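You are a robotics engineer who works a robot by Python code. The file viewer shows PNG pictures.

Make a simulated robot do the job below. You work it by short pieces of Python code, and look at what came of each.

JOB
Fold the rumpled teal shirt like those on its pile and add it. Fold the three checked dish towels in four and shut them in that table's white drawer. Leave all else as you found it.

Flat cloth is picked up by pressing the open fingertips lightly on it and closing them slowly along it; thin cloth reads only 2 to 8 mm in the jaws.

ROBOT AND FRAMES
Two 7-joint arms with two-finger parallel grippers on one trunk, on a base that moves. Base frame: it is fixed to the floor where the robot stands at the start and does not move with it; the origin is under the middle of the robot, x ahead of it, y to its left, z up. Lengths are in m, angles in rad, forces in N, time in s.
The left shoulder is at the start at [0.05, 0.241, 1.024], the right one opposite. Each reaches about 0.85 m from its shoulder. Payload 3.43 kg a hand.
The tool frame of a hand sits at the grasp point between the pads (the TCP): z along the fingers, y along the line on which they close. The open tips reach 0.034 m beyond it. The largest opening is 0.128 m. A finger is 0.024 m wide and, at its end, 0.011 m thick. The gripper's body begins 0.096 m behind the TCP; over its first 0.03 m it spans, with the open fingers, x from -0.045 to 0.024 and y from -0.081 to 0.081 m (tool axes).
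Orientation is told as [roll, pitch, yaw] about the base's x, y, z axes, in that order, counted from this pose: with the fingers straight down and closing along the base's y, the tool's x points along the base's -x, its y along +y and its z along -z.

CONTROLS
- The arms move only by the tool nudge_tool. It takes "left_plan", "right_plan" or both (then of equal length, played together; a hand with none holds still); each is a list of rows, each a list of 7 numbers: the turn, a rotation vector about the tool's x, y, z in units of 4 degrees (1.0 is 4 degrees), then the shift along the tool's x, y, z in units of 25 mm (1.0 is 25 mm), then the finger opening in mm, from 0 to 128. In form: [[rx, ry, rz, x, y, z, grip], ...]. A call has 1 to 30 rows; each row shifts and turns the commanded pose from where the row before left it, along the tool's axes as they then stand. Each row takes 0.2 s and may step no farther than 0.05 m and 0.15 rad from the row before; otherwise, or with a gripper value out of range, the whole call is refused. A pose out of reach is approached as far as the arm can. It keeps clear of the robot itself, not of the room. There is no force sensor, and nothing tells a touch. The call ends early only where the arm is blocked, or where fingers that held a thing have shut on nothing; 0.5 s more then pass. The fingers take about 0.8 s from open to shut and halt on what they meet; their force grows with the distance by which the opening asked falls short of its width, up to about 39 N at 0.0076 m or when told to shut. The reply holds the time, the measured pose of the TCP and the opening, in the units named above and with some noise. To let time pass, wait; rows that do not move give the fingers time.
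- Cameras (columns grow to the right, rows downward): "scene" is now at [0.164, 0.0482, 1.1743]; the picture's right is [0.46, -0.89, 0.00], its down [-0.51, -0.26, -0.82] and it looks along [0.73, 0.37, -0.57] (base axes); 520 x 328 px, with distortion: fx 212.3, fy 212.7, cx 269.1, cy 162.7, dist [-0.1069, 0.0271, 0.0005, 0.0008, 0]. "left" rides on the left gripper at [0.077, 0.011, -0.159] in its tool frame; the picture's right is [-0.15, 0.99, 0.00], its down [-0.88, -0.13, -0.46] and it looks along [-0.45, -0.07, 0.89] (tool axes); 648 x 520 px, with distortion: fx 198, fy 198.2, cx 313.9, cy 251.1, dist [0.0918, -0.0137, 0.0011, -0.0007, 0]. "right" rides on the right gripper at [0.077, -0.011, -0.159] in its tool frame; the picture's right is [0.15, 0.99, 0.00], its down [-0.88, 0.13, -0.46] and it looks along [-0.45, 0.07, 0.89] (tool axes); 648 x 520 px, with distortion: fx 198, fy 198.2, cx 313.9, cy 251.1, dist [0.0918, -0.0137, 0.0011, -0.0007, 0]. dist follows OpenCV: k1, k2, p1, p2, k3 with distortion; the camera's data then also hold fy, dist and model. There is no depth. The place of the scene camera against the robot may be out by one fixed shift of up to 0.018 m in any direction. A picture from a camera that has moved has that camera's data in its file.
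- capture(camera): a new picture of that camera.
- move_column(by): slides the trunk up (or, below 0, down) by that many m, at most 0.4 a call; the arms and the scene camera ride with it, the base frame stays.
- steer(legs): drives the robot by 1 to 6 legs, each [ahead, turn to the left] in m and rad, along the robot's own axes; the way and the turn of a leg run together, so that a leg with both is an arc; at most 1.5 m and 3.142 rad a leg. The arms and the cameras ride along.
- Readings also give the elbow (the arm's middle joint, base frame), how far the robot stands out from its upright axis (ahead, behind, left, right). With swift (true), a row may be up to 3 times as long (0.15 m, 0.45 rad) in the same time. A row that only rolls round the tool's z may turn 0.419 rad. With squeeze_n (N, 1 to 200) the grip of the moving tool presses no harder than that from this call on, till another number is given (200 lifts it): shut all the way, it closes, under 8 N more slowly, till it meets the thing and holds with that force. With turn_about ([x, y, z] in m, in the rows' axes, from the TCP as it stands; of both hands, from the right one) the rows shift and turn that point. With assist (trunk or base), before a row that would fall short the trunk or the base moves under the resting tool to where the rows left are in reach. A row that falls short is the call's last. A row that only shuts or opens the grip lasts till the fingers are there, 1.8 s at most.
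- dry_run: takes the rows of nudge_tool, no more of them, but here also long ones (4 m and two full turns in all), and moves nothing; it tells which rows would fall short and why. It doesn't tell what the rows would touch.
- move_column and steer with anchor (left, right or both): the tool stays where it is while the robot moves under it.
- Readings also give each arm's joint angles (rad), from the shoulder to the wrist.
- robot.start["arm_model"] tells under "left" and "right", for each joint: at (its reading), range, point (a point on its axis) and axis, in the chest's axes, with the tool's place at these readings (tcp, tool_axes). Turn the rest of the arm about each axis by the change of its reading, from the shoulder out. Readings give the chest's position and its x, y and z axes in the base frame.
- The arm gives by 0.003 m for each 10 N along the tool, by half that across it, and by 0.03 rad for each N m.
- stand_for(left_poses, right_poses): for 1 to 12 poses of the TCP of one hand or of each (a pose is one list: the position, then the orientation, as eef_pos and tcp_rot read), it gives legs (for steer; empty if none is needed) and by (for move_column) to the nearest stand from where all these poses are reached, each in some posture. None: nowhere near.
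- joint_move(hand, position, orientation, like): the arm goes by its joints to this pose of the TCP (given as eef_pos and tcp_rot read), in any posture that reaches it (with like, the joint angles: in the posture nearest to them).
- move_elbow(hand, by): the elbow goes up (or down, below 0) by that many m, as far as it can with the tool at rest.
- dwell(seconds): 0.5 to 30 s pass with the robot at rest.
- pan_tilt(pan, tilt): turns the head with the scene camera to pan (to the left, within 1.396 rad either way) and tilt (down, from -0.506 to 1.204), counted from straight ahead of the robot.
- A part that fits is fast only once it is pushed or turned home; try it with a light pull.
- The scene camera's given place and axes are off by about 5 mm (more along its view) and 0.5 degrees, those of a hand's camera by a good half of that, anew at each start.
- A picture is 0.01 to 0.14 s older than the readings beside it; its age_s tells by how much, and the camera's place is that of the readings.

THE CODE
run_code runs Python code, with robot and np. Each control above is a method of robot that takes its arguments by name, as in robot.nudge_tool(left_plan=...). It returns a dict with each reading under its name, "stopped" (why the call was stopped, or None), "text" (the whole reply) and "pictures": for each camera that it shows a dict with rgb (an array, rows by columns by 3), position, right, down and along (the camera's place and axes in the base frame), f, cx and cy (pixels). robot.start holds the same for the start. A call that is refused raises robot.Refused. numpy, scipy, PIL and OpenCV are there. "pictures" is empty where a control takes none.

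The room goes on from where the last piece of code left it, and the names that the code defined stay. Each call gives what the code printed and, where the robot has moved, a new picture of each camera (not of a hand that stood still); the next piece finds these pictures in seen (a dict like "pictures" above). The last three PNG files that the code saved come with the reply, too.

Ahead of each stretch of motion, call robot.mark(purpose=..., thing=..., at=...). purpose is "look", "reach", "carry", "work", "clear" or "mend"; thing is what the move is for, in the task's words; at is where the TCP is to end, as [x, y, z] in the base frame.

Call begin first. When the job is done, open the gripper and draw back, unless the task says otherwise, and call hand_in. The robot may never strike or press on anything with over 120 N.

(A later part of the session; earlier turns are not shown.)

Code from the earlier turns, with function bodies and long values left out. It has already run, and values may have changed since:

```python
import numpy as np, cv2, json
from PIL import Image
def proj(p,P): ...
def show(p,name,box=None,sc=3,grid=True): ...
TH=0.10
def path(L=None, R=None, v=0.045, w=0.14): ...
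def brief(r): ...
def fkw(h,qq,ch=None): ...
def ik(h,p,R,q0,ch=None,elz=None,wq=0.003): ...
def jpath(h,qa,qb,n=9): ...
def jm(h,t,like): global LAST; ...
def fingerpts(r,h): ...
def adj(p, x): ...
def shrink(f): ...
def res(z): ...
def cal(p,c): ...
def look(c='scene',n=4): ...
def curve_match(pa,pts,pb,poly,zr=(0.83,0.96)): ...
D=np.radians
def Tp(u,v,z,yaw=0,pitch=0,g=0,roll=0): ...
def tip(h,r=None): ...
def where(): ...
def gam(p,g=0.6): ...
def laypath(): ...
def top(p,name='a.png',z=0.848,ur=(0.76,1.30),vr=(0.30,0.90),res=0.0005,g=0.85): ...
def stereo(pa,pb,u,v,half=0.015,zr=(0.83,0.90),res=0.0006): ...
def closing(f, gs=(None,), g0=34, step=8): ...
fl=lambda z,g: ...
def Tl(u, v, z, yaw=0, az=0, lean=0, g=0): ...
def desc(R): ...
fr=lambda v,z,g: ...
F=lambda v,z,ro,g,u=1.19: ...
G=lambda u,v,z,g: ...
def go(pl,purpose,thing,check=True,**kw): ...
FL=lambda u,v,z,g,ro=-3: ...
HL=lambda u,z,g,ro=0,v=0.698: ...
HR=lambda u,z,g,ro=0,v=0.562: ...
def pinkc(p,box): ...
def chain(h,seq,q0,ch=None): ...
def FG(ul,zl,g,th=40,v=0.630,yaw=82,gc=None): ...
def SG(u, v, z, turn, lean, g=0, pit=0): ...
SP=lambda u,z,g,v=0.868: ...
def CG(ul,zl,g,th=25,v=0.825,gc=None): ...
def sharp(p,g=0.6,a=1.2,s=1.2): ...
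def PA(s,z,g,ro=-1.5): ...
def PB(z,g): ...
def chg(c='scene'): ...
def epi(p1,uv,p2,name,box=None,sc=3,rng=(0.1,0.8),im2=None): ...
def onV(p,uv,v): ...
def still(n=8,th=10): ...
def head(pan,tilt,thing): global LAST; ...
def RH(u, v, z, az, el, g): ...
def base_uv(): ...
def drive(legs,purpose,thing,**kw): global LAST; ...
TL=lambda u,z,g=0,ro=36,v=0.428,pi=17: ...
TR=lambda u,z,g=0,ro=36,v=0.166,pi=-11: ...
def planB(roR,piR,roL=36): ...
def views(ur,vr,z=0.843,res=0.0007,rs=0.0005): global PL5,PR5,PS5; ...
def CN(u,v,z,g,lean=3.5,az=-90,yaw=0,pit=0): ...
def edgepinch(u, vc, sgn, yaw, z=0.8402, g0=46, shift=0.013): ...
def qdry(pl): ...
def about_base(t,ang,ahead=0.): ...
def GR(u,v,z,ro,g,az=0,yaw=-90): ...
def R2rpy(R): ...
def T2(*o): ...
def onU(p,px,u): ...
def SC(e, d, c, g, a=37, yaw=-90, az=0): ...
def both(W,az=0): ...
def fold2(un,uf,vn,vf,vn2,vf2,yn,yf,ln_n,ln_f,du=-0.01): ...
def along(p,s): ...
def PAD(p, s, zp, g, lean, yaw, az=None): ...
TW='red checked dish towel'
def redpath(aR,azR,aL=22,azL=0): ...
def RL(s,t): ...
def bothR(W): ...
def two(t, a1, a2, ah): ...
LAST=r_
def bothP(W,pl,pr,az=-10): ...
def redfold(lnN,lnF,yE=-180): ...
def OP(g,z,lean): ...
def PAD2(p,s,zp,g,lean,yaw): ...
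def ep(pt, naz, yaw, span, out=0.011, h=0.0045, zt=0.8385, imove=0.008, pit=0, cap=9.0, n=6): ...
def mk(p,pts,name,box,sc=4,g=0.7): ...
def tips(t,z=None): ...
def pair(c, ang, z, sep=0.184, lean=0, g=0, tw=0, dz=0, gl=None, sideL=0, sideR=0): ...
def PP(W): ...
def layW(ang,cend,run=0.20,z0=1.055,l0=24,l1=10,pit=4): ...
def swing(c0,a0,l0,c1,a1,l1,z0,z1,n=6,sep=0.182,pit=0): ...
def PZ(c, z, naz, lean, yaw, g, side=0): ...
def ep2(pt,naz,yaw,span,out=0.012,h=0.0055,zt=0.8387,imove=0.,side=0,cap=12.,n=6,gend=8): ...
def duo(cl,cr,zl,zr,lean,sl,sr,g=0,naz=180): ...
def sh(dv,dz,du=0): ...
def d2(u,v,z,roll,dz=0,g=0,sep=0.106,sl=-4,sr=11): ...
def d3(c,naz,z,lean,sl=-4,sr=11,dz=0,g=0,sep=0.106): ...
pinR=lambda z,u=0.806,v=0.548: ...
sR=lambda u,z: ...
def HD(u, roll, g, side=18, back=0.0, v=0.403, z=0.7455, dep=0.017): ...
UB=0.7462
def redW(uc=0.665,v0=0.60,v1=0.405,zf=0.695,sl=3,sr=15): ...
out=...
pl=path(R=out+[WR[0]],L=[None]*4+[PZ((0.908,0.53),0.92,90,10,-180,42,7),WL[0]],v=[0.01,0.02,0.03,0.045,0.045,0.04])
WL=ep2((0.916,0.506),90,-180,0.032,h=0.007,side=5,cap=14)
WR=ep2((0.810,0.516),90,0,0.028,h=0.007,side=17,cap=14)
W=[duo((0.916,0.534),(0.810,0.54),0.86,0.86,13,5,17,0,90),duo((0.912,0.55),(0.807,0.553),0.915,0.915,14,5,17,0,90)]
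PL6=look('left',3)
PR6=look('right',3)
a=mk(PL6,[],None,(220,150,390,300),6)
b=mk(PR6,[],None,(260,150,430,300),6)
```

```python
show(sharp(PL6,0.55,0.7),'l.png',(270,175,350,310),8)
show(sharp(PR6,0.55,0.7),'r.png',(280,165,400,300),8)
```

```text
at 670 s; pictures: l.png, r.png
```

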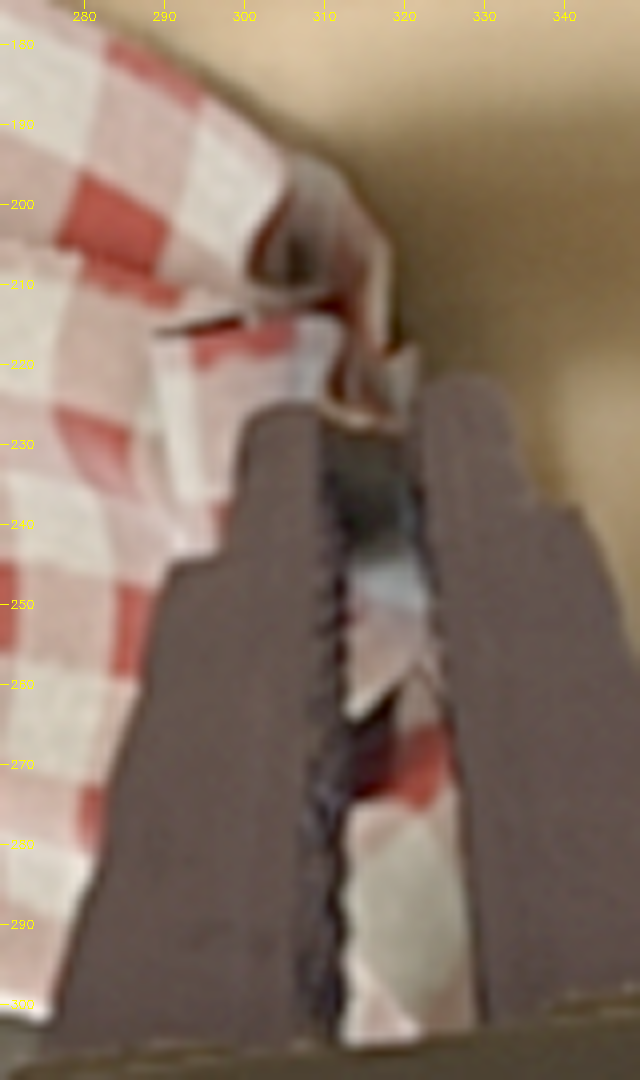

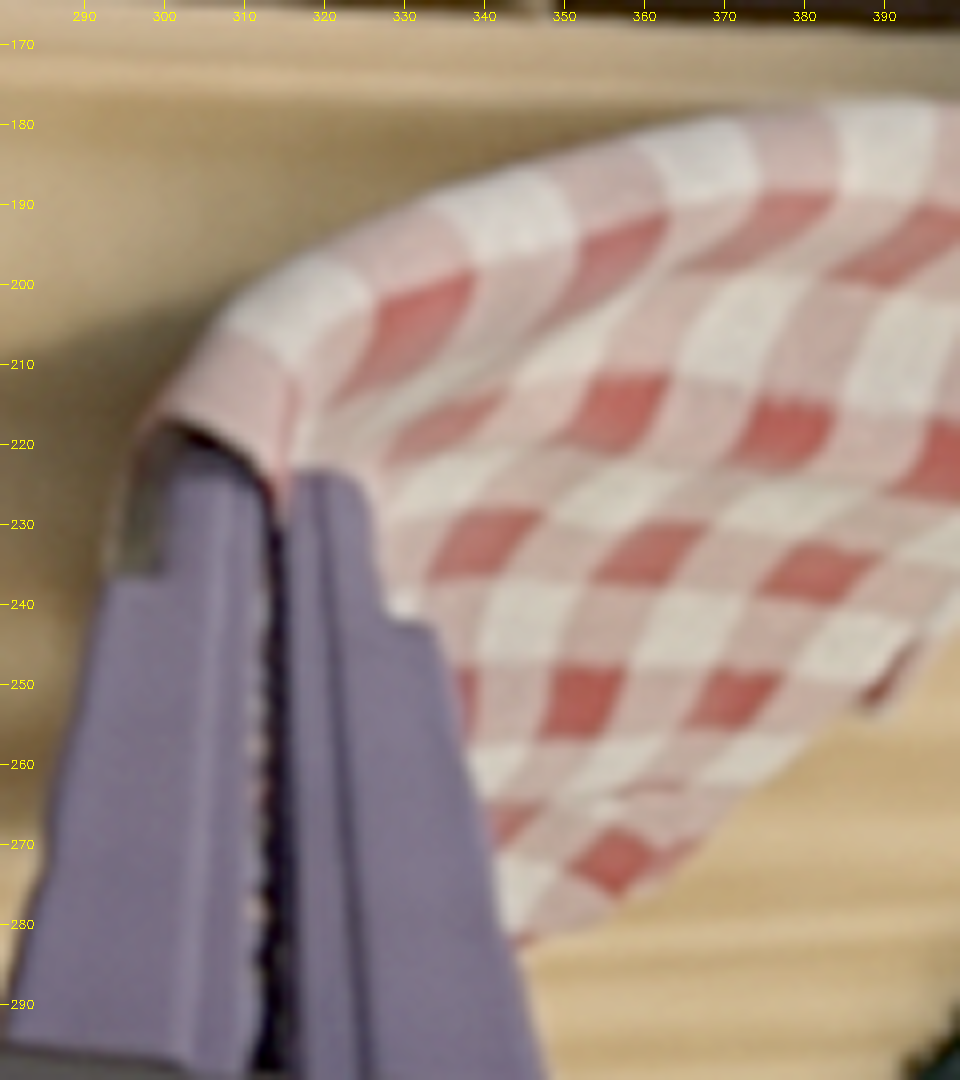

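```python
W=[duo((0.895,0.575),(0.79,0.576),1.0,1.0,16,4,16,0,90),duo((0.865,0.58),(0.76,0.58),1.092,1.09,17,3,15,0,90)]
go(path(**PP(W),v=0.032),'carry',TW)
PS6=look('scene',4);PL6=look('left',3);PR6=look('right',3)
a=mk(PL6,[],None,(250,140,400,290),6,0.55);b=mk(PR6,[],None,(240,130,390,280),6,0.55)
Image.fromarray(np.hstack([a,b])).save('b.png');show(gam(PS6,0.8),'s.png',(110,20,270,180),6)
```

```text
DRY 7 every row is in reach
t 672.4 stopped None base [0.2465, 0.4334, 0.096] chest z 1.2109 out [0.66, 0.28, 0.36, 0.3]
  left [0.8021 0.654  1.1244] [-0.295  0.051 -3.056] gap 0.0104 err mm [ 0.1  0.6 -0.1] 0.002 q [1.92, 0.234, -1.735, 1.04, 1.651, -1.841, -2.402] el [0.555, 0.761, 1.313]
  right [0.6902 0.6425 1.1209] [ 0.307 -0.25   0.019] gap 0.0023 err mm [-0.3 -0.  -0.5] 0.003 q [1.97, -0.079, -1.628, 1.342, 1.754, -1.251, 1.487] el [0.599, 0.272, 1.329]
left tip [0.8652 0.5805 1.0919] elbow [0.6282 0.7018 1.313 ]
right tip [0.7597 0.58   1.0895] elbow [0.6232 0.2108 1.329 ]
at 675 s; pictures: scene, right, left, b.png, s.png
```

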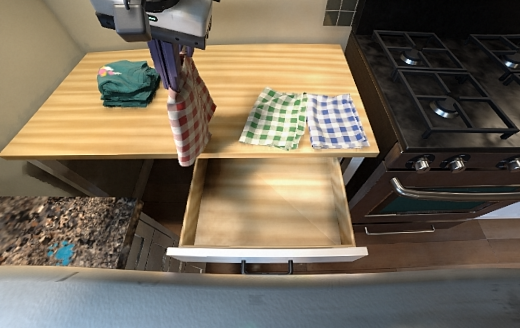

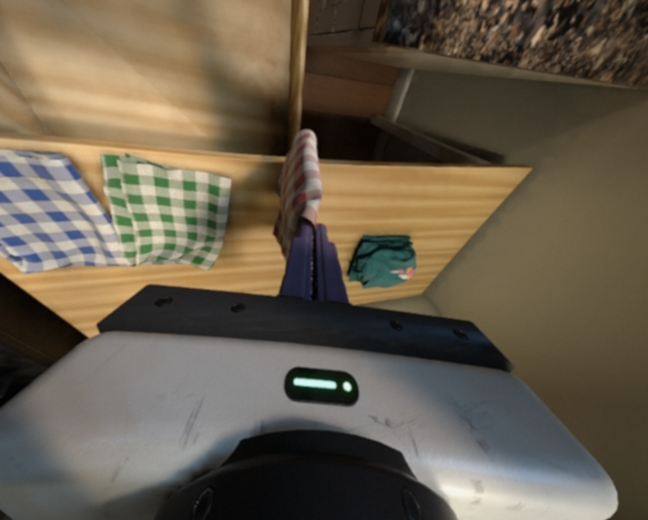

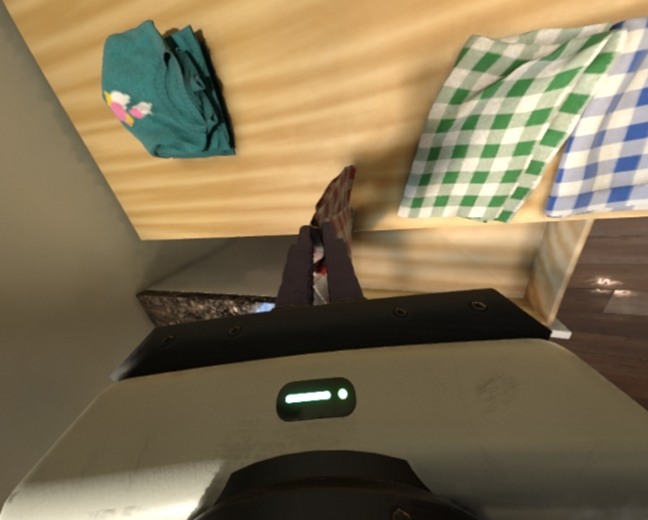

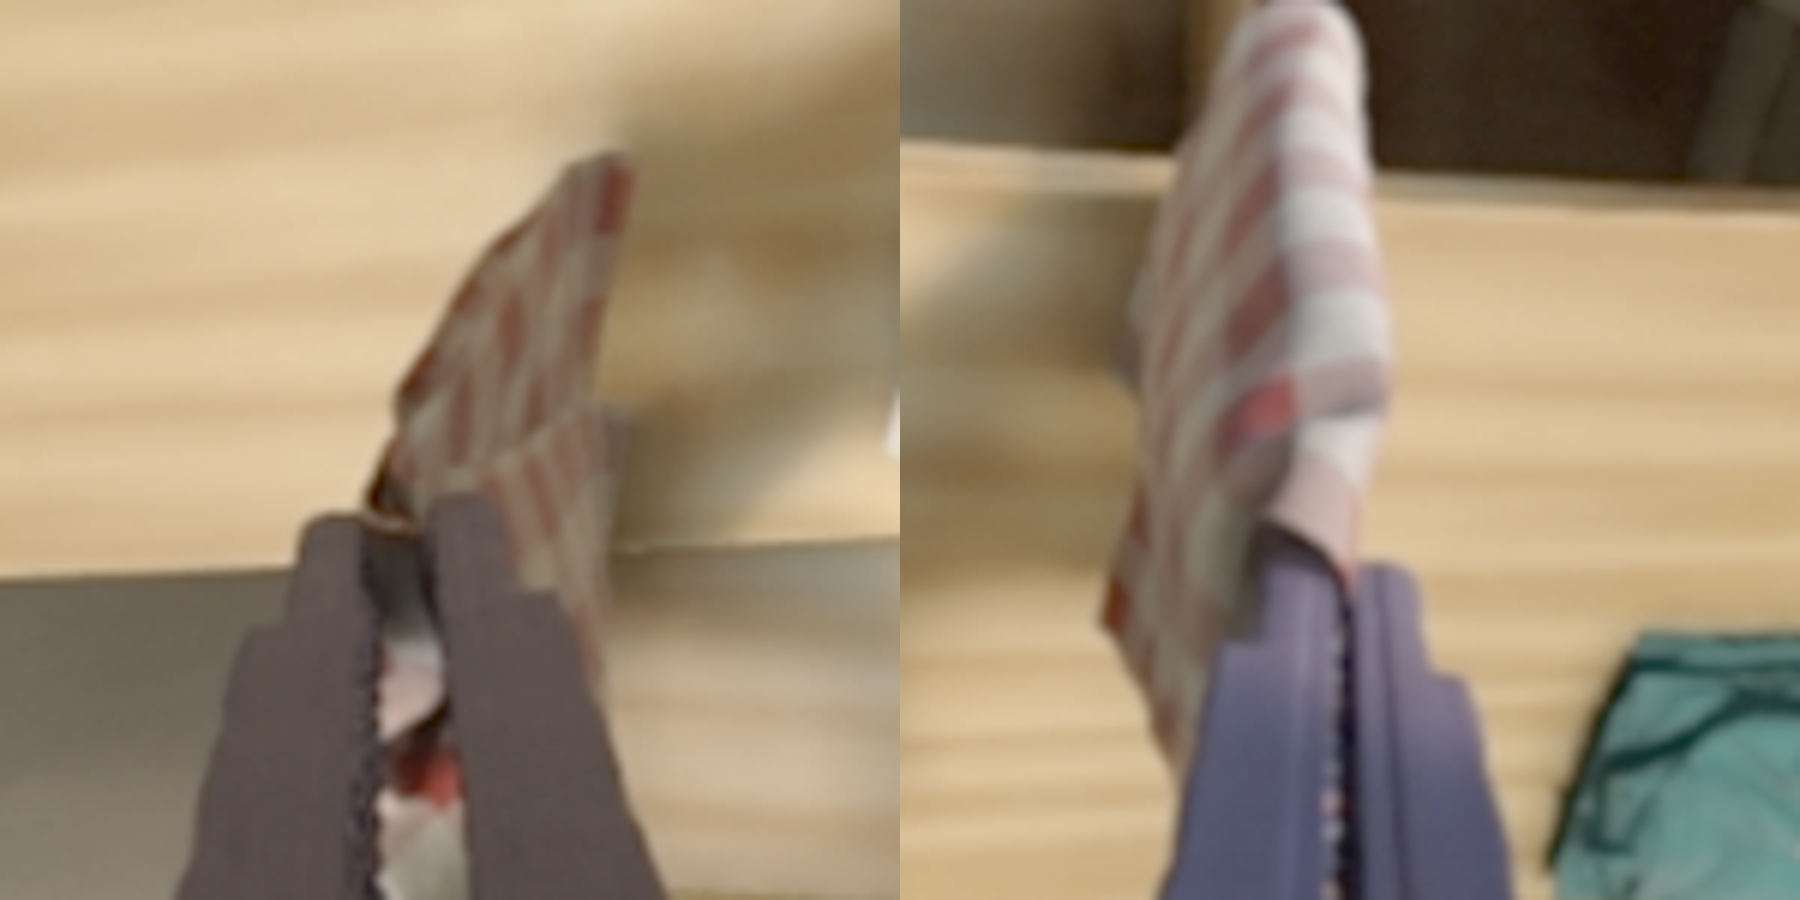

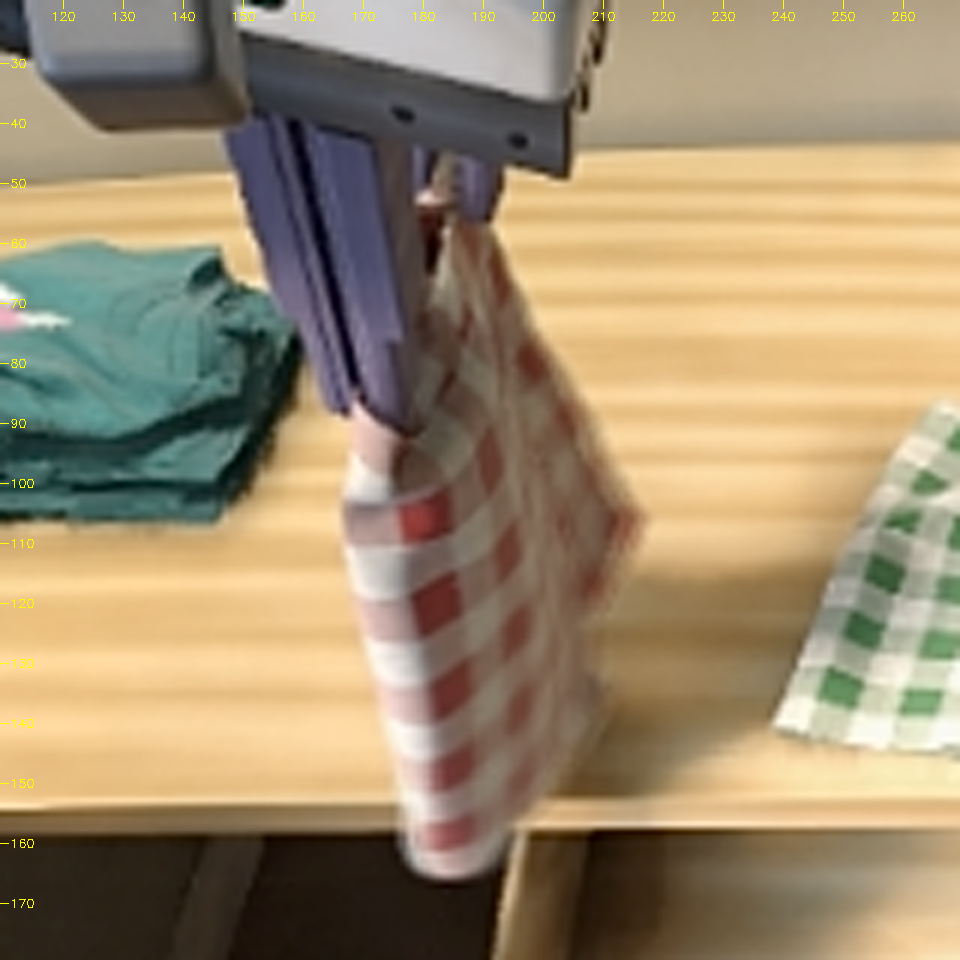

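```python
T2((PS6,(217,105)),(PL6,(354.5,167)),(PR6,(273.5,234)))
T2((PS6,(185,165)),(PR6,(305,129)))
T2((PS6,(210,135)),(PL6,(354.5,208)),(PR6,(276,190)))
T2((PS6,(207,123)),(PL6,(349,208)))
def vview(p,V,ur,zr,res=0.0005):
    us=np.arange(ur[0],ur[1],res);zs=np.arange(zr[1],zr[0],-res);U,Z=np.meshgrid(us,zs)
    X=np.stack([U*np.cos(TH)-V*np.sin(TH),U*np.sin(TH)+V*np.cos(TH),Z],-1).reshape(-1,3)
    px=np.array(proj(p,X)).reshape(len(zs),len(us),-1).astype(np.float32)
    import cv2
    im=cv2.remap(gam(p,0.6)['rgb'],px[...,0],px[...,1],cv2.INTER_CUBIC)
    for u in np.arange(np.ceil(ur[0]/0.05)*0.05,ur[1],0.05):
        x=int((u-ur[0])/res);cv2.line(im,(x,0),(x,im.shape[0]),(0,255,255),1);cv2.putText(im,'%.2f'%u,(x+2,12),0,0.4,(255,0,255))
    for z in np.arange(np.ceil(zr[0]/0.05)*0.05,zr[1],0.05):
        y=int((zr[1]-z)/res);cv2.line(im,(0,y),(im.shape[1],y),(0,255,255),1);cv2.putText(im,'%.2f'%z,(2,y-2),0,0.4,(255,0,255))
    return im
Image.fromarray(np.hstack([vview(p,0.57,(0.68,0.98),(0.82,1.14)) for p in (PS6,PL6,PR6)])).save('a.png')
```

```text
[0.9139 0.5623 0.8897] [array([-1.1, -0.5]), array([ 1.1, -0.9]), array([-0.7, -0.9])]
[0.7162 0.6211 0.8653] [array([ 0.6, -0.2]), array([ 0.9, -0.4])]
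[0.8318 0.575  0.8479] [array([ 0.8, -0.5]), array([-0.5,  0.1]), array([ 0.5, -0.8])]
[0.842  0.5787 0.8866] [array([-0.1,  0. ]), array([ 0.2, -0.1])]
at 675 s; pictures: a.png
```

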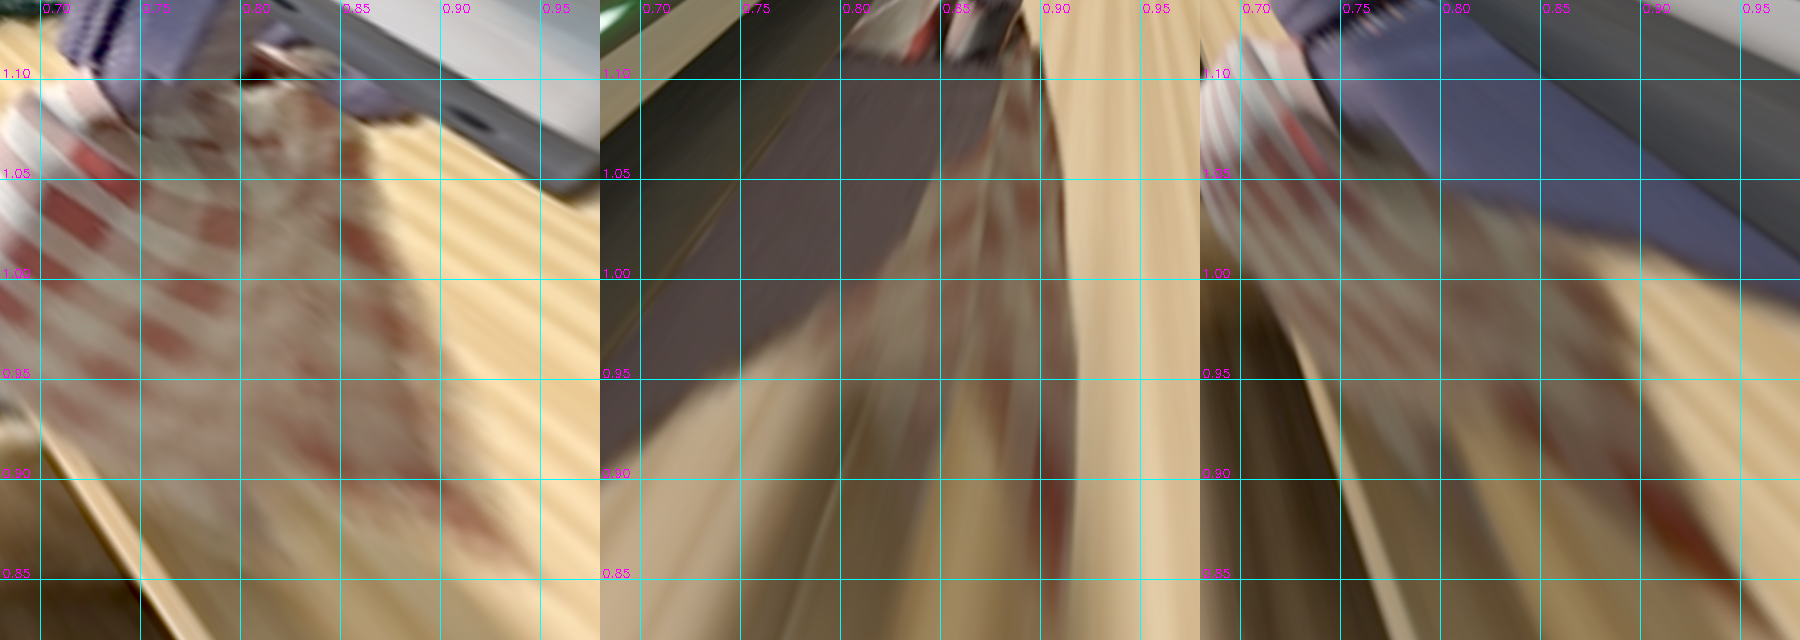

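```python
def dd(v,z,ll,lr,ur=0.812,sep=0.105,gl=0,gr=0):
    return [PZ((ur+sep,v),z,90,ll,-180,gl,6),PZ((ur,v),z,90,lr,0,gr,17)]
for vend,lr in ((0.65,26),(0.635,26),(0.62,24),(0.61,22)):
    W=[dd(0.53,1.10,10,14,0.80),dd(0.505,1.09,4,10),dd(0.545,1.05,0,14),dd((0.545+vend)/2,1.005,0,(14+lr)/2),dd(vend,0.955,0,lr)]
    pl=path(**PP(W),v=0.03);print(vend,lr,qdry(pl)[:250])
```

```text
0.65 26 every row is in reach
0.635 26 every row is in reach
0.62 24 every row is in reach
0.61 22 every row is in reach
at 675 s; pictures: scene
```

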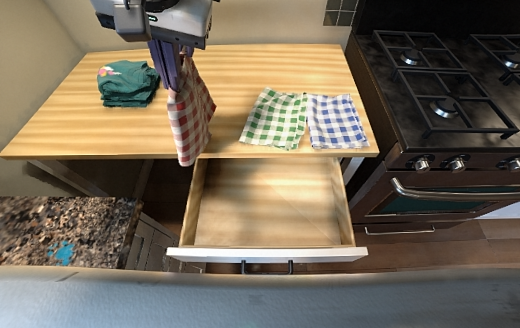

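```python
for vend,zend,lr in ((0.755,0.865,42),(0.73,0.88,40),(0.70,0.90,36),(0.68,0.92,32)):
    W=[dd(0.545,1.10,10,14,0.80),dd(0.52,1.095,4,10),dd(0.56,1.05,2,16),dd(0.62,0.985,4,24),dd(vend,zend,8,lr)]
    pl=path(**PP(W),v=0.03);print(vend,lr,qdry(pl)[:250])
```

```text
0.755 42 right hand would fall short: row 13, 14, 15 (row 13: the arm would meet the robot's body; short by 0.01 m and 0.017 rad; no clear posture reaches the last pose from here; with assist the robot looks for a place from which the rows are in reach)
0.73 40 right hand would fall short: row 14, 15 (row 14: the arm would meet the robot's body; short by 0.006 m and 0.017 rad; no clear posture reaches the last pose from here; it does with the base 0.1 m ahead and 0.0 to the left; it does with the tool turne
0.7 36 every row is in reach
0.68 32 every row is in reach
at 675 s; pictures: scene
```

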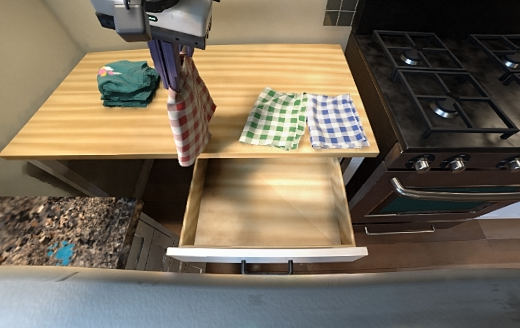

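```python
W=[dd(0.545,1.10,10,14,0.80),dd(0.53,1.092,5,12),dd(0.58,1.047,2,18),dd(0.64,0.985,4,27),dd(0.70,0.90,8,36)]
go(path(**PP(W),v=[0.03,0.02,0.024,0.028,0.028]),'mend',TW)
PS6=look('scene',4);PL6=look('left',3);PR6=look('right',3)
Image.fromarray(np.hstack([top(p,None,0.848,(0.74,1.04),(0.42,0.80),0.0006,0.7) for p in (PL6,PS6,PR6)])).save('a.png')
```

```text
DRY 14 every row is in reach
t 678.2 stopped None base [0.2465, 0.4334, 0.096] chest z 1.2125 out [0.7, 0.28, 0.45, 0.3]
  left [0.8392 0.7829 0.9333] [-0.139  0.106 -3.061] gap 0.0104 err mm [-0.3 -0.1 -0.2] 0.006 q [1.597, 0.524, -1.801, 1.035, 1.527, -1.368, -2.623] el [0.537, 0.845, 1.215]
  right [0.7296 0.7577 0.926 ] [ 0.648 -0.244 -0.075] gap 0.0023 err mm [-0.5  0.1 -0.3] 0.006 q [1.471, -0.297, -1.826, 0.976, 1.421, -0.665, 1.485] el [0.598, 0.337, 1.179]
left tip [0.9168 0.6998 0.8998] elbow [0.6187 0.7872 1.215 ]
right tip [0.8116 0.7001 0.8997] elbow [0.6287 0.2756 1.179 ]
at 678 s; pictures: scene, right, left, a.png
```

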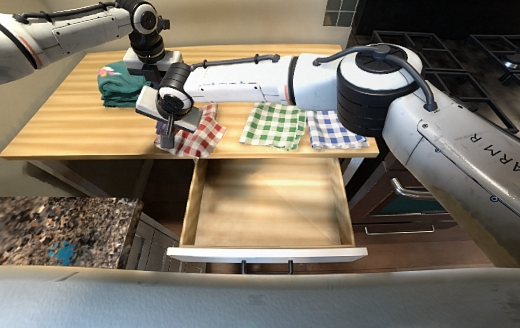

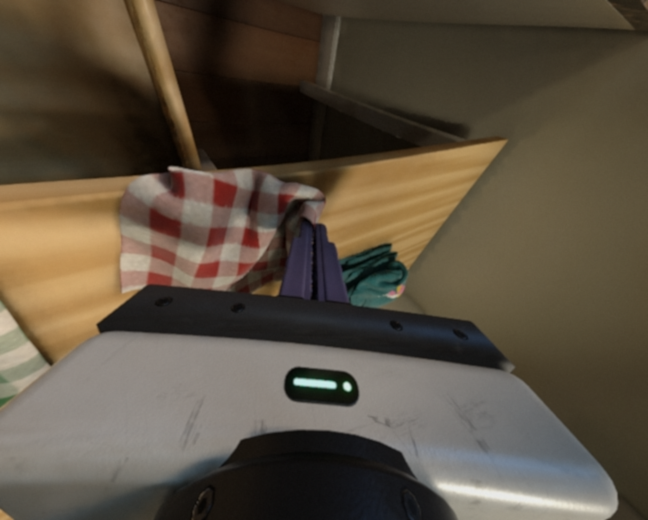

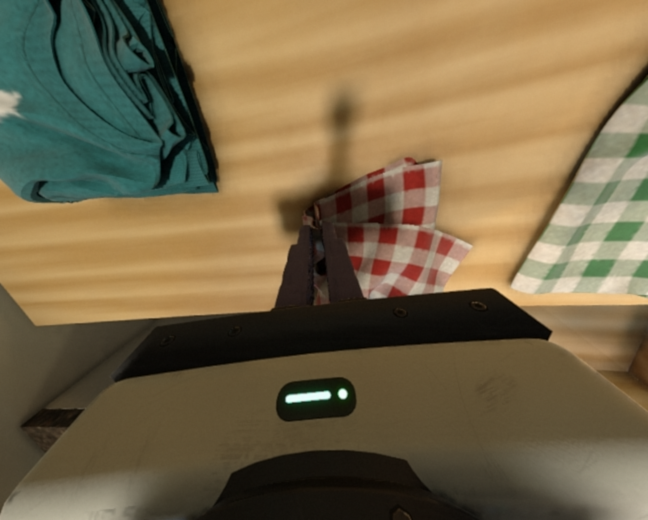

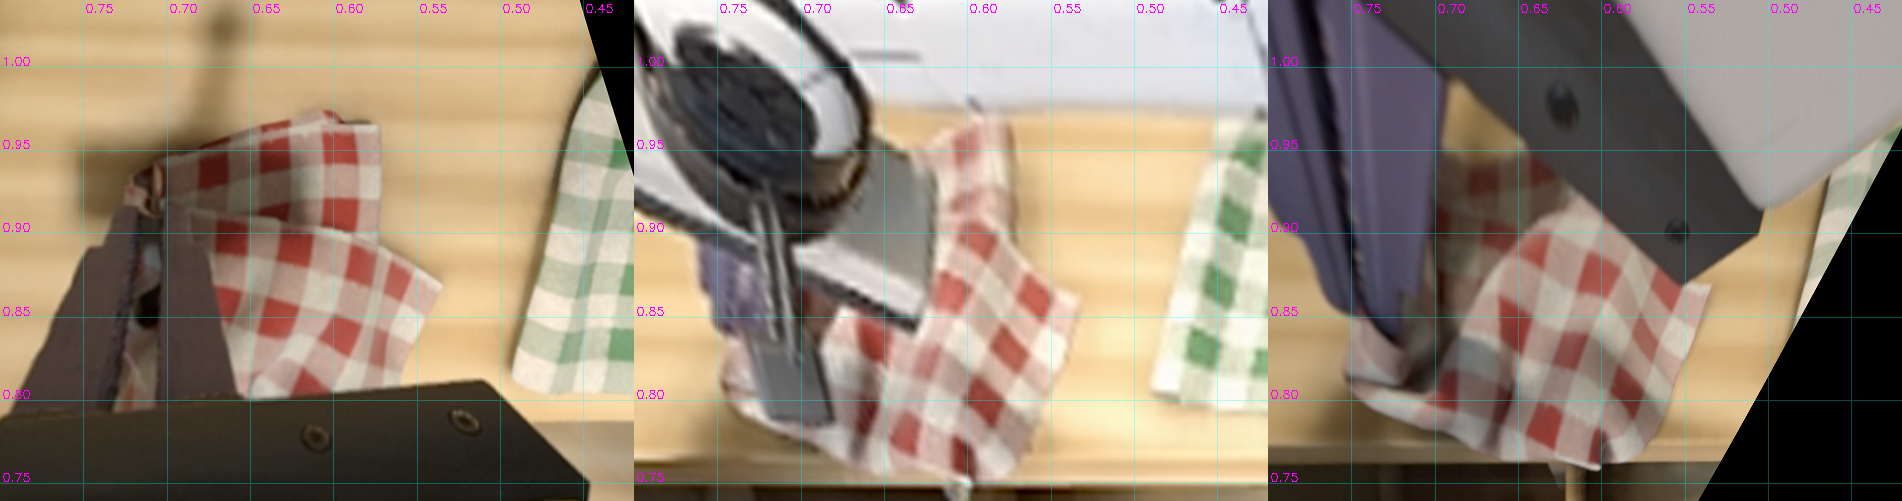

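```python
GT='green checked dish towel';BT='blue checked dish towel'
WL=ep2((0.997,0.439),-104,-194,0.036,h=0.006,side=-20,cap=12,out=0.014)
WR=ep2((0.828,0.487),-100,-10,0.040,h=0.0055,side=-7,cap=12)
hv=lambda t,dz:(t[0]+np.array([0,0,dz]),t[1],t[2])
W=[dd(0.70,0.903,8,36,gl=30,gr=26),[PZ((0.915,0.69),0.94,90,6,-180,34,8),PZ((0.805,0.665),0.945,90,32,0,32,16)],[PZ((0.95,0.56),0.945,90,0,-186,44,14),PZ((0.815,0.56),0.94,90,12,-4,44,11)],[hv(WL[0],0.025),hv(WR[0],0.025)]]
pl=path(**PP(W),v=[0.02,0.03,0.045,0.04])
print(qdry(path(L=[w[0] for w in W]+[WL[2],WL[-1]],R=[w[1] for w in W]+[WR[2],WR[-1]],v=0.05)))
```

```text
left hand would fall short: row 9 (row 9: the arm would meet the other arm; short by 0.036 m and 0.052 rad; the last pose is in reach with the trunk moved by -0.05 m; with assist the robot looks for a place from which the rows are in reach)
right hand would fall short: row 9 (row 9: the arm would meet the other arm; short by 0.02 m and 0.07 rad; another posture of the arm reaches the last pose; with assist the robot looks for a place from which the rows are in reach)
at 678 s; pictures: scene
```

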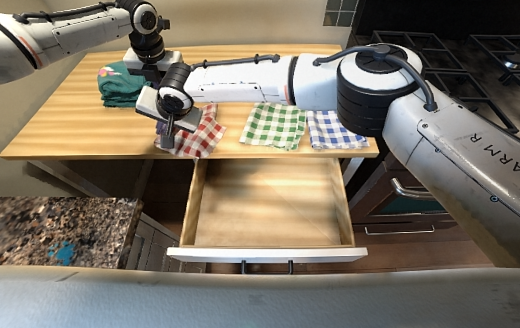

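```python
W0=[dd(0.70,0.903,8,36,gl=30,gr=26),[PZ((0.915,0.69),0.94,90,6,-180,34,8),PZ((0.805,0.665),0.945,90,32,0,32,16)],[PZ((0.95,0.58),0.945,90,0,-186,44,10),PZ((0.815,0.55),0.94,90,12,-4,44,14)]]
for uf,vf,sl,sr in ((0.997,0.439,-20,-12),(0.997,0.439,-20,-16),(0.997,0.439,-17,-10),(0.997,0.439,-17,-14),(1.01,0.432,-20,-12),(0.985,0.445,-15,-10)):
    WL=ep2((uf,vf),-104,-194,0.036,h=0.006,side=sl,cap=10,out=0.014)
    WR=ep2((0.826,0.487),-100,-10,0.040,h=0.0055,side=sr,cap=10)
    print(uf,sl,sr,qdry(path(L=[w[0] for w in W0]+[WL[0],WL[2],WL[-1],WL[-1]],R=[w[1] for w in W0]+[WR[0],WR[2],WR[-1],WR[-1]],v=0.05))[:400])
```

```text
0.997 -20 -12 left hand would fall short: row 10, 11, 12 (row 10: the arm would meet the other arm; short by 0.031 m and 0.052 rad; the last pose is in reach with the trunk moved by -0.05 m; with assist the robot looks for a place from which the rows are in reach)
right hand would fall short: row 10, 11, 12 (row 10: the arm would meet the other arm; short by 0.01 m and 0.035 rad; another posture of the arm reac
0.997 -20 -16 left hand would fall short: row 10 (row 10: the arm would meet the other arm; short by 0.019 m and 0.035 rad; the last pose is in reach with the trunk moved by -0.05 m; with assist the robot looks for a place from which the rows are in reach)
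0.997 -17 -10 left hand would fall short: row 10, 11, 12 (row 10: the arm would meet the other arm; short by 0.041 m and 0.052 rad; the last pose is in reach with the trunk moved by -0.1 m; with assist the robot looks for a place from which the rows are in reach)
right hand would fall short: row 10, 11, 12 (row 10: the arm would meet the other arm; short by 0.022 m and 0.087 rad; another posture of the arm reac
0.997 -17 -14 left hand would fall short: row 10 (row 10: the arm would meet the other arm; short by 0.035 m and 0.035 rad; the last pose is in reach with the trunk moved by -0.1 m; with assist the robot looks for a place from which the rows are in reach)
1.01 -20 -12 left hand would fall short: row 10, 11, 12 (row 10: the arm would meet the other arm; short by 0.043 m and 0.052 rad; the last pose is in reach with the trunk moved by -0.1 m; with assist the robot looks for a place from which the rows are in reach)
right hand would fall short: row 10, 11 (row 10: the arm would meet the other arm; short by 0.018 m and 0.07 rad; another posture of the arm reaches t
0.985 -15 -10 left hand would fall short: row 10, 11, 12 (row 10: the arm would meet the other arm; short by 0.034 m and 0.035 rad; the last pose is in reach with the trunk moved by -0.05 m; with assist the robot looks for a place from which the rows are in reach)
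right hand would fall short: row 10, 11, 12 (row 10: the arm would meet the other arm; short by 0.019 m and 0.07 rad; another posture of the arm reac
at 678 s; pictures: scene
```

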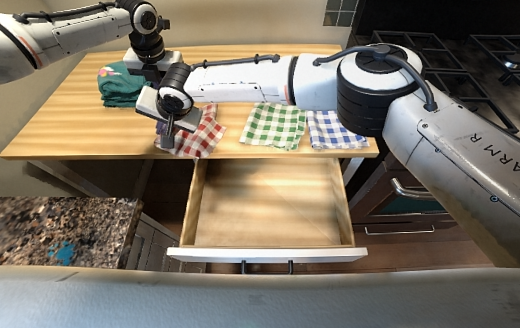

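```python
def trans(Ln,Rf):
    return [dd(0.70,0.903,8,36,gl=30,gr=26),[PZ((0.915,0.69),0.94,90,6,-178,34,8),PZ((0.805,0.66),0.945,90,32,2,32,16)],
        [PZ((0.88,0.63),0.95,90,0,-130,44,10),PZ((0.82,0.46),0.945,90,14,50,44,14)],
        [PZ((0.85,0.56),0.94,90,-4,-70,48,10),PZ((0.91,0.39),0.93,90,4,110,48,18)],[hv(Ln,0.02),hv(Rf,0.02)]]
def dn(u,v,z,lean,pn,pf,sep=0.175,g=0,ang=0,dz=0):
    # left near, right far; cloth trails toward -v; pn,pf forward pitch
    e=np.array([np.cos(D(ang)),np.sin(D(ang))]);c=np.array((u,v))
    return [PZ(c,z,ang-90,lean,ang,g,-pn),PZ(c+e*sep,z+dz,ang-90,lean,ang+180,g,-pf)]
def gl(pn,pf): return [dn(0.80,0.44,1.03,12,pn,pf,ang=-10),dn(0.60,0.34,0.98,18,2,10),dn(0.575,0.30,0.875,20,2,10),dn(0.575,0.36,0.80,20,2,10),dn(0.575,0.45,0.712,16,2,10)]
for fw,pn,pf in ((0,20,32),(0.03,14,26),(0.055,8,20)):
    WL=ep2((0.826,0.487),-100,-10,0.040,h=0.0055,side=-pn,cap=10)
    WR=ep2((0.997,0.439),-108,162,0.036,h=0.006,side=-pf,cap=10,out=0.014)
    T_=trans(WL[0],WR[0])
    A=T_[:2]+[[about_base(x,0,fw) for x in w] for w in T_[2:]+[[WL[2],WR[2]],[WL[-1],WR[-1]]]+gl(pn,pf)]
    print(fw,qdry(path(**PP(A),v=0.3,w=1.1))[:600])
```

```text
0 right hand would fall short: row 5, 6, 7, 8, 9, 10 (row 5: the arm would meet the robot's body; short by 0.006 m and 0.07 rad; another posture of the arm reaches the last pose; with assist the robot looks for a place from which the rows are in reach)
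0.03 right hand would fall short: row 6, 7, 8, 9 (row 6: the arm would meet the robot's body; short by 0.05 m and 0.541 rad; another posture of the arm reaches the last pose; with assist the robot looks for a place from which the rows are in reach)
0.055 left hand would fall short: row 11, 12, 13 (row 11: the arm would meet the robot's body; short by 0.114 m and 0.035 rad; another posture of the arm reaches the last pose; with assist the robot looks for a place from which the rows are in reach)
right hand would fall short: row 6, 7, 8, 9 (row 6: the arm would meet the robot's body; short by 0.019 m and 0.209 rad; another posture of the arm reaches the last pose; with assist the robot looks for a place from which the rows are in reach)
at 678 s; pictures: scene
```

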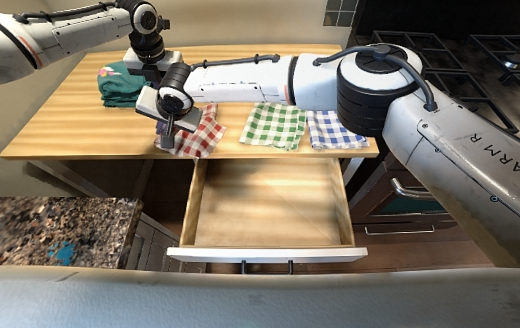

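```python
W0=[dd(0.70,0.903,8,36,gl=30,gr=26),[PZ((0.915,0.69),0.94,90,6,-180,34,8),PZ((0.805,0.665),0.945,90,32,0,32,16)],[PZ((0.95,0.58),0.945,90,0,-186,44,10),PZ((0.815,0.55),0.94,90,12,-4,44,14)]]
def short(t): 
    import re
    return 'OK' if 'every row' in t else ' | '.join(re.findall(r'(\w+ hand) would fall short: row ([\d, ]+) \(row \d+: ([^;]*); short by ([\d.]+ m)',t).__repr__().split('), ('))
for turn,fw,sl,sr,cap in ((0,0,-20,-18,10),(0,0,-22,-18,16),(0,0.03,-14,-10,12),(0,0.03,-14,-14,12),(0,0.055,-8,-6,12),(0,0.055,-8,-10,12),(0,0.055,-12,-10,12),(-0.08,0.03,-10,-12,12)):
    WL=ep2((0.997,0.439),-104,-194,0.036,h=0.006 if cap<15 else 0.011,side=sl,cap=cap,out=0.014)
    WR=ep2((0.826,0.487),-100,-10,0.040,h=0.0055,side=sr,cap=9)
    A=W0+[[about_base(x,turn,fw) for x in w] for w in ([WL[0],WR[0]],[WL[2],WR[2]],[WL[2],WR[2]],[WL[-1],WR[-1]],[WL[-1],WR[-1]])]
    print(turn,fw,sl,sr,cap,short(qdry(path(**PP(A),v=0.3,w=1.1))))
```

```text
0 0 -20 -18 10 [('left hand', '4, 5, 6, 7, 8', 'the arm would meet the other arm', '0.014 m')]
0 0 -22 -18 16 OK
0 0.03 -14 -10 12 [('left hand', '4, 5, 6, 7, 8', 'the arm would meet the other arm', '0.016 m')]
0 0.03 -14 -14 12 OK
0 0.055 -8 -6 12 [('left hand', '4, 5, 6, 7, 8', 'the arm would meet the other arm', '0.015 m')]
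0 0.055 -8 -10 12 [('left hand', '4, 5, 6', 'the arm would meet the other arm', '0.005 m')]
0 0.055 -12 -10 12 OK
-0.08 0.03 -10 -12 12 OK
at 678 s; pictures: scene
```

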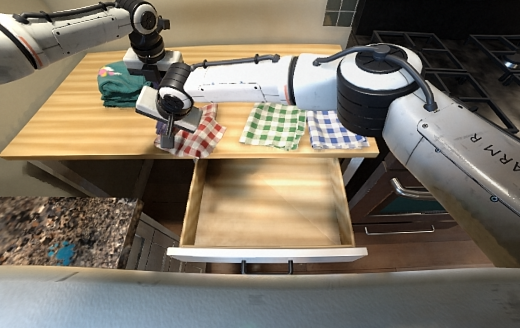

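```python
WR=ep2((0.826,0.487),-100,-10,0.040,h=0.0055,side=-5,cap=9)
Lw=PZ((0.985,0.53),0.93,-104,12,-190,48,-16)
W=[dd(0.70,0.903,8,36,gl=30,gr=26),[PZ((0.915,0.69),0.94,90,6,-180,34,8),PZ((0.805,0.665),0.945,90,32,0,32,16)],[PZ((0.95,0.62),0.945,90,-2,-184,44,10),PZ((0.815,0.55),0.935,90,12,-4,46,10)],[PZ((0.975,0.59),0.94,-100,8,-187,48,-13),hv(WR[0],0.005)]]
print(short(qdry(path(L=[w[0] for w in W]+[None,None],R=[w[1] for w in W]+[WR[2],WR[-1]],v=0.05))))
robot.mark(purpose='clear',thing=TW,at=[float(x) for x in W[1][1][0]])
go(path(**PP(W),v=[0.02,0.03,0.045,0.04]),'reach',GT)
PS6=look('scene',4);PL6=look('left',3);PR6=look('right',4)
mk(sharp(PR6,1.0,0.6),tips(WR[2]),'b.png',(230,160,390,300),7)
Image.fromarray(np.hstack([top(p,None,0.848,(0.76,1.06),(0.26,0.78),0.0007,0.7) for p in (PL6,PR6)])).save('a.png')
```

```text
OK
DRY 9 every row is in reach
t 680.7 stopped None base [0.2465, 0.4334, 0.096] chest z 1.2099 out [0.74, 0.28, 0.39, 0.3]
  left [0.9039 0.6896 0.9731] [ 0.145  0.218 -3.131] gap 0.0484 err mm [-0.   0.4  0.2] 0.002 q [1.574, 0.349, -1.623, 0.761, 1.682, -1.286, -2.847] el [0.561, 0.796, 1.21]
  right [0.7695 0.5558 0.9214] [-0.089 -0.087 -0.068] gap 0.0528 err mm [ 0.  -0.3  0.1] 0.002 q [1.618, -0.243, -1.911, 0.824, 1.733, -1.4, 1.22] el [0.607, 0.321, 1.217]
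left tip [0.975  0.5904 0.9403] elbow [0.6377 0.736  1.21  ]
right tip [0.8235 0.4727 0.8877] elbow [0.636  0.2588 1.217 ]
Traceback (most recent call last):
  File "code288", line 7, in <module>
    PS6=look('scene',4);PL6=look('left',3);PR6=look('right',4)
  File "code21", line 5, in look
    def look(c='scene',n=4): return cal(avg(c,n),c)
                                        ~~~^^^^^
  File "code11", line 9, in avg
    ps_=[cap(c) for _ in range(n)];p=dict(ps_[-1]);p['rgb']=np.mean([x['rgb'] for x in ps_],0).round().astype(np.uint8);return p
         ~~~^^^
TypeError: 'int' object is not callable
at 681 s; pictures: scene, right, left
```

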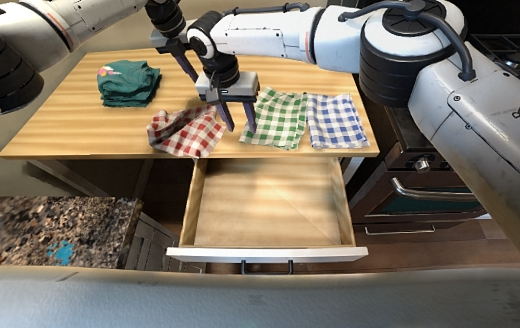

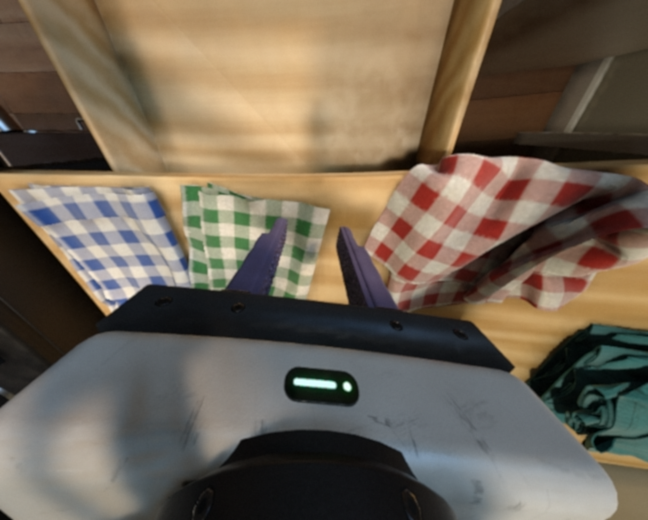

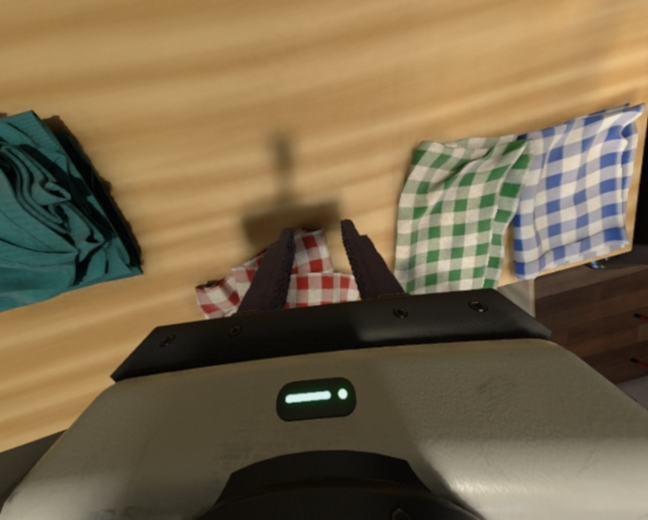

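```python
def cap(c): return robot.capture(camera=c)['pictures'][c]
PS6=look('scene',4);PL6=look('left',3);PR6=look('right',4)
mk(sharp(PR6,1.0,0.6),tips(WR[2]),'b.png',(230,160,390,300),7)
Image.fromarray(np.hstack([top(p,None,0.848,(0.76,1.06),(0.26,0.78),0.0007,0.7) for p in (PL6,PR6)])).save('a.png')
```

```text
at 681 s; pictures: b.png, a.png
```

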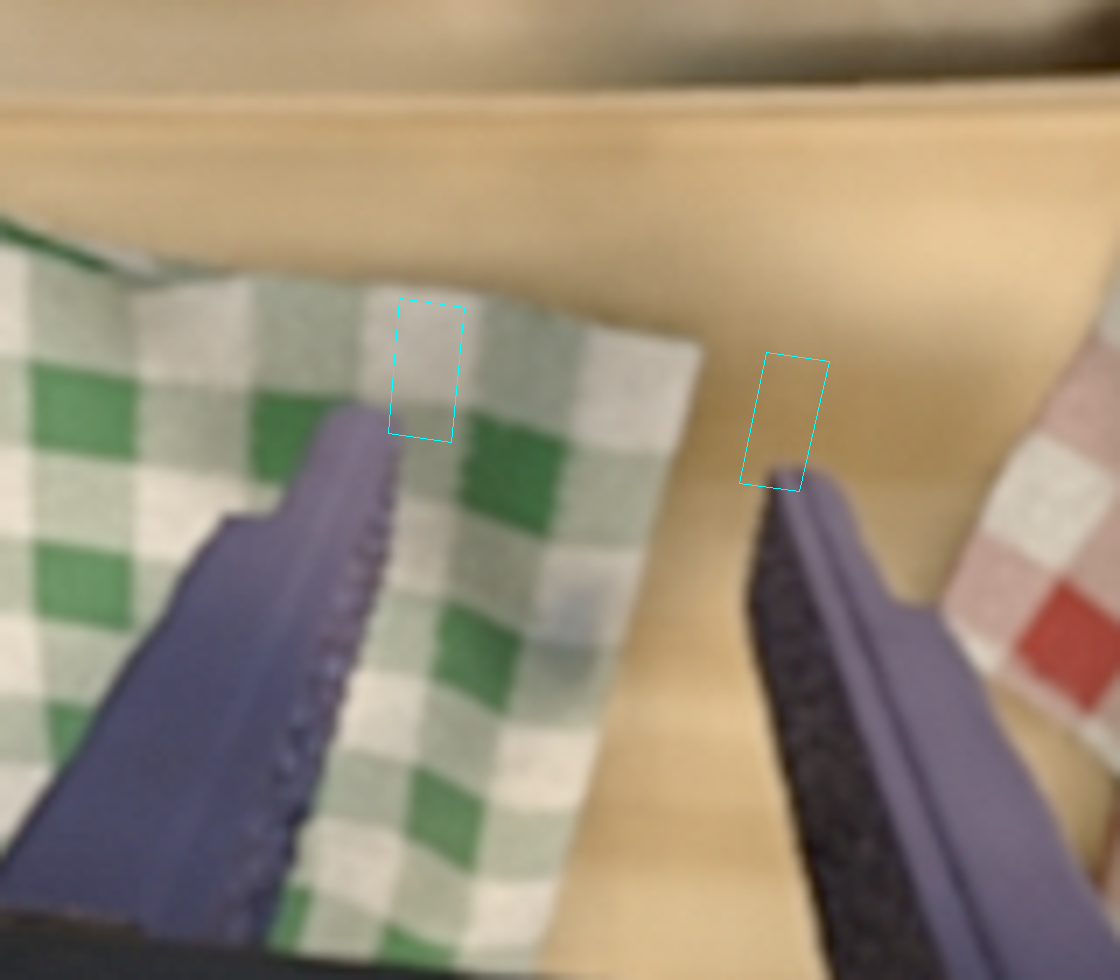

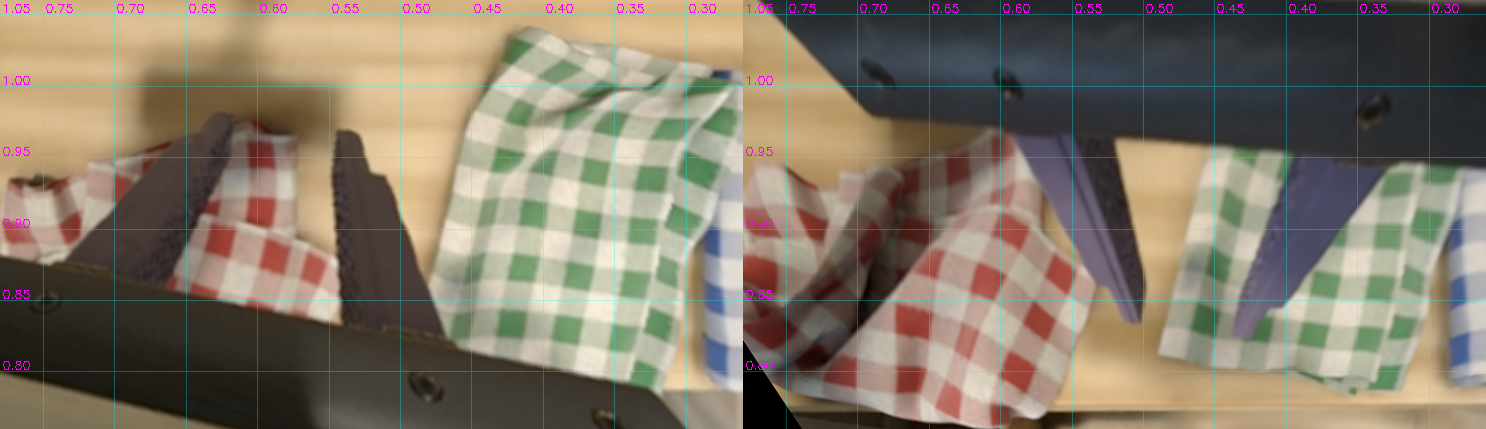

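```python
WR=ep2((0.840,0.4845),-100,-10,0.056,h=0.005,side=-4,cap=9,n=8,imove=0.004)
go(path(R=WR[1:],v=[0.025,0.012]+[0.02]*9),'reach',GT)
PR6=look('right',4)
mk(sharp(PR6,1.0,0.6),[],'b.png',(250,170,370,300),8);
```

```text
DRY 13 every row is in reach
t 683.9 stopped None base [0.2465, 0.4334, 0.096] chest z 1.21 out [0.74, 0.28, 0.39, 0.3]
  left [0.9033 0.6897 0.9736] [ 0.145  0.218 -3.131] gap 0.0484 err mm [-0.6  0.5  0.7] 0.002 q [1.576, 0.349, -1.623, 0.761, 1.682, -1.286, -2.845] el [0.561, 0.796, 1.21]
  right [0.7814 0.5235 0.878 ] [-0.154 -0.072 -0.063] gap 0.0107 err mm [-0.5  0.   3.2] 0.005 q [1.52, -0.234, -1.941, 0.744, 1.674, -1.403, 1.15] el [0.607, 0.318, 1.188]
left tip [0.9745 0.5905 0.9408] elbow [0.6377 0.736  1.21  ]
right tip [0.8313 0.4373 0.8445] elbow [0.6357 0.2558 1.188 ]
at 684 s; pictures: scene, right, b.png
```

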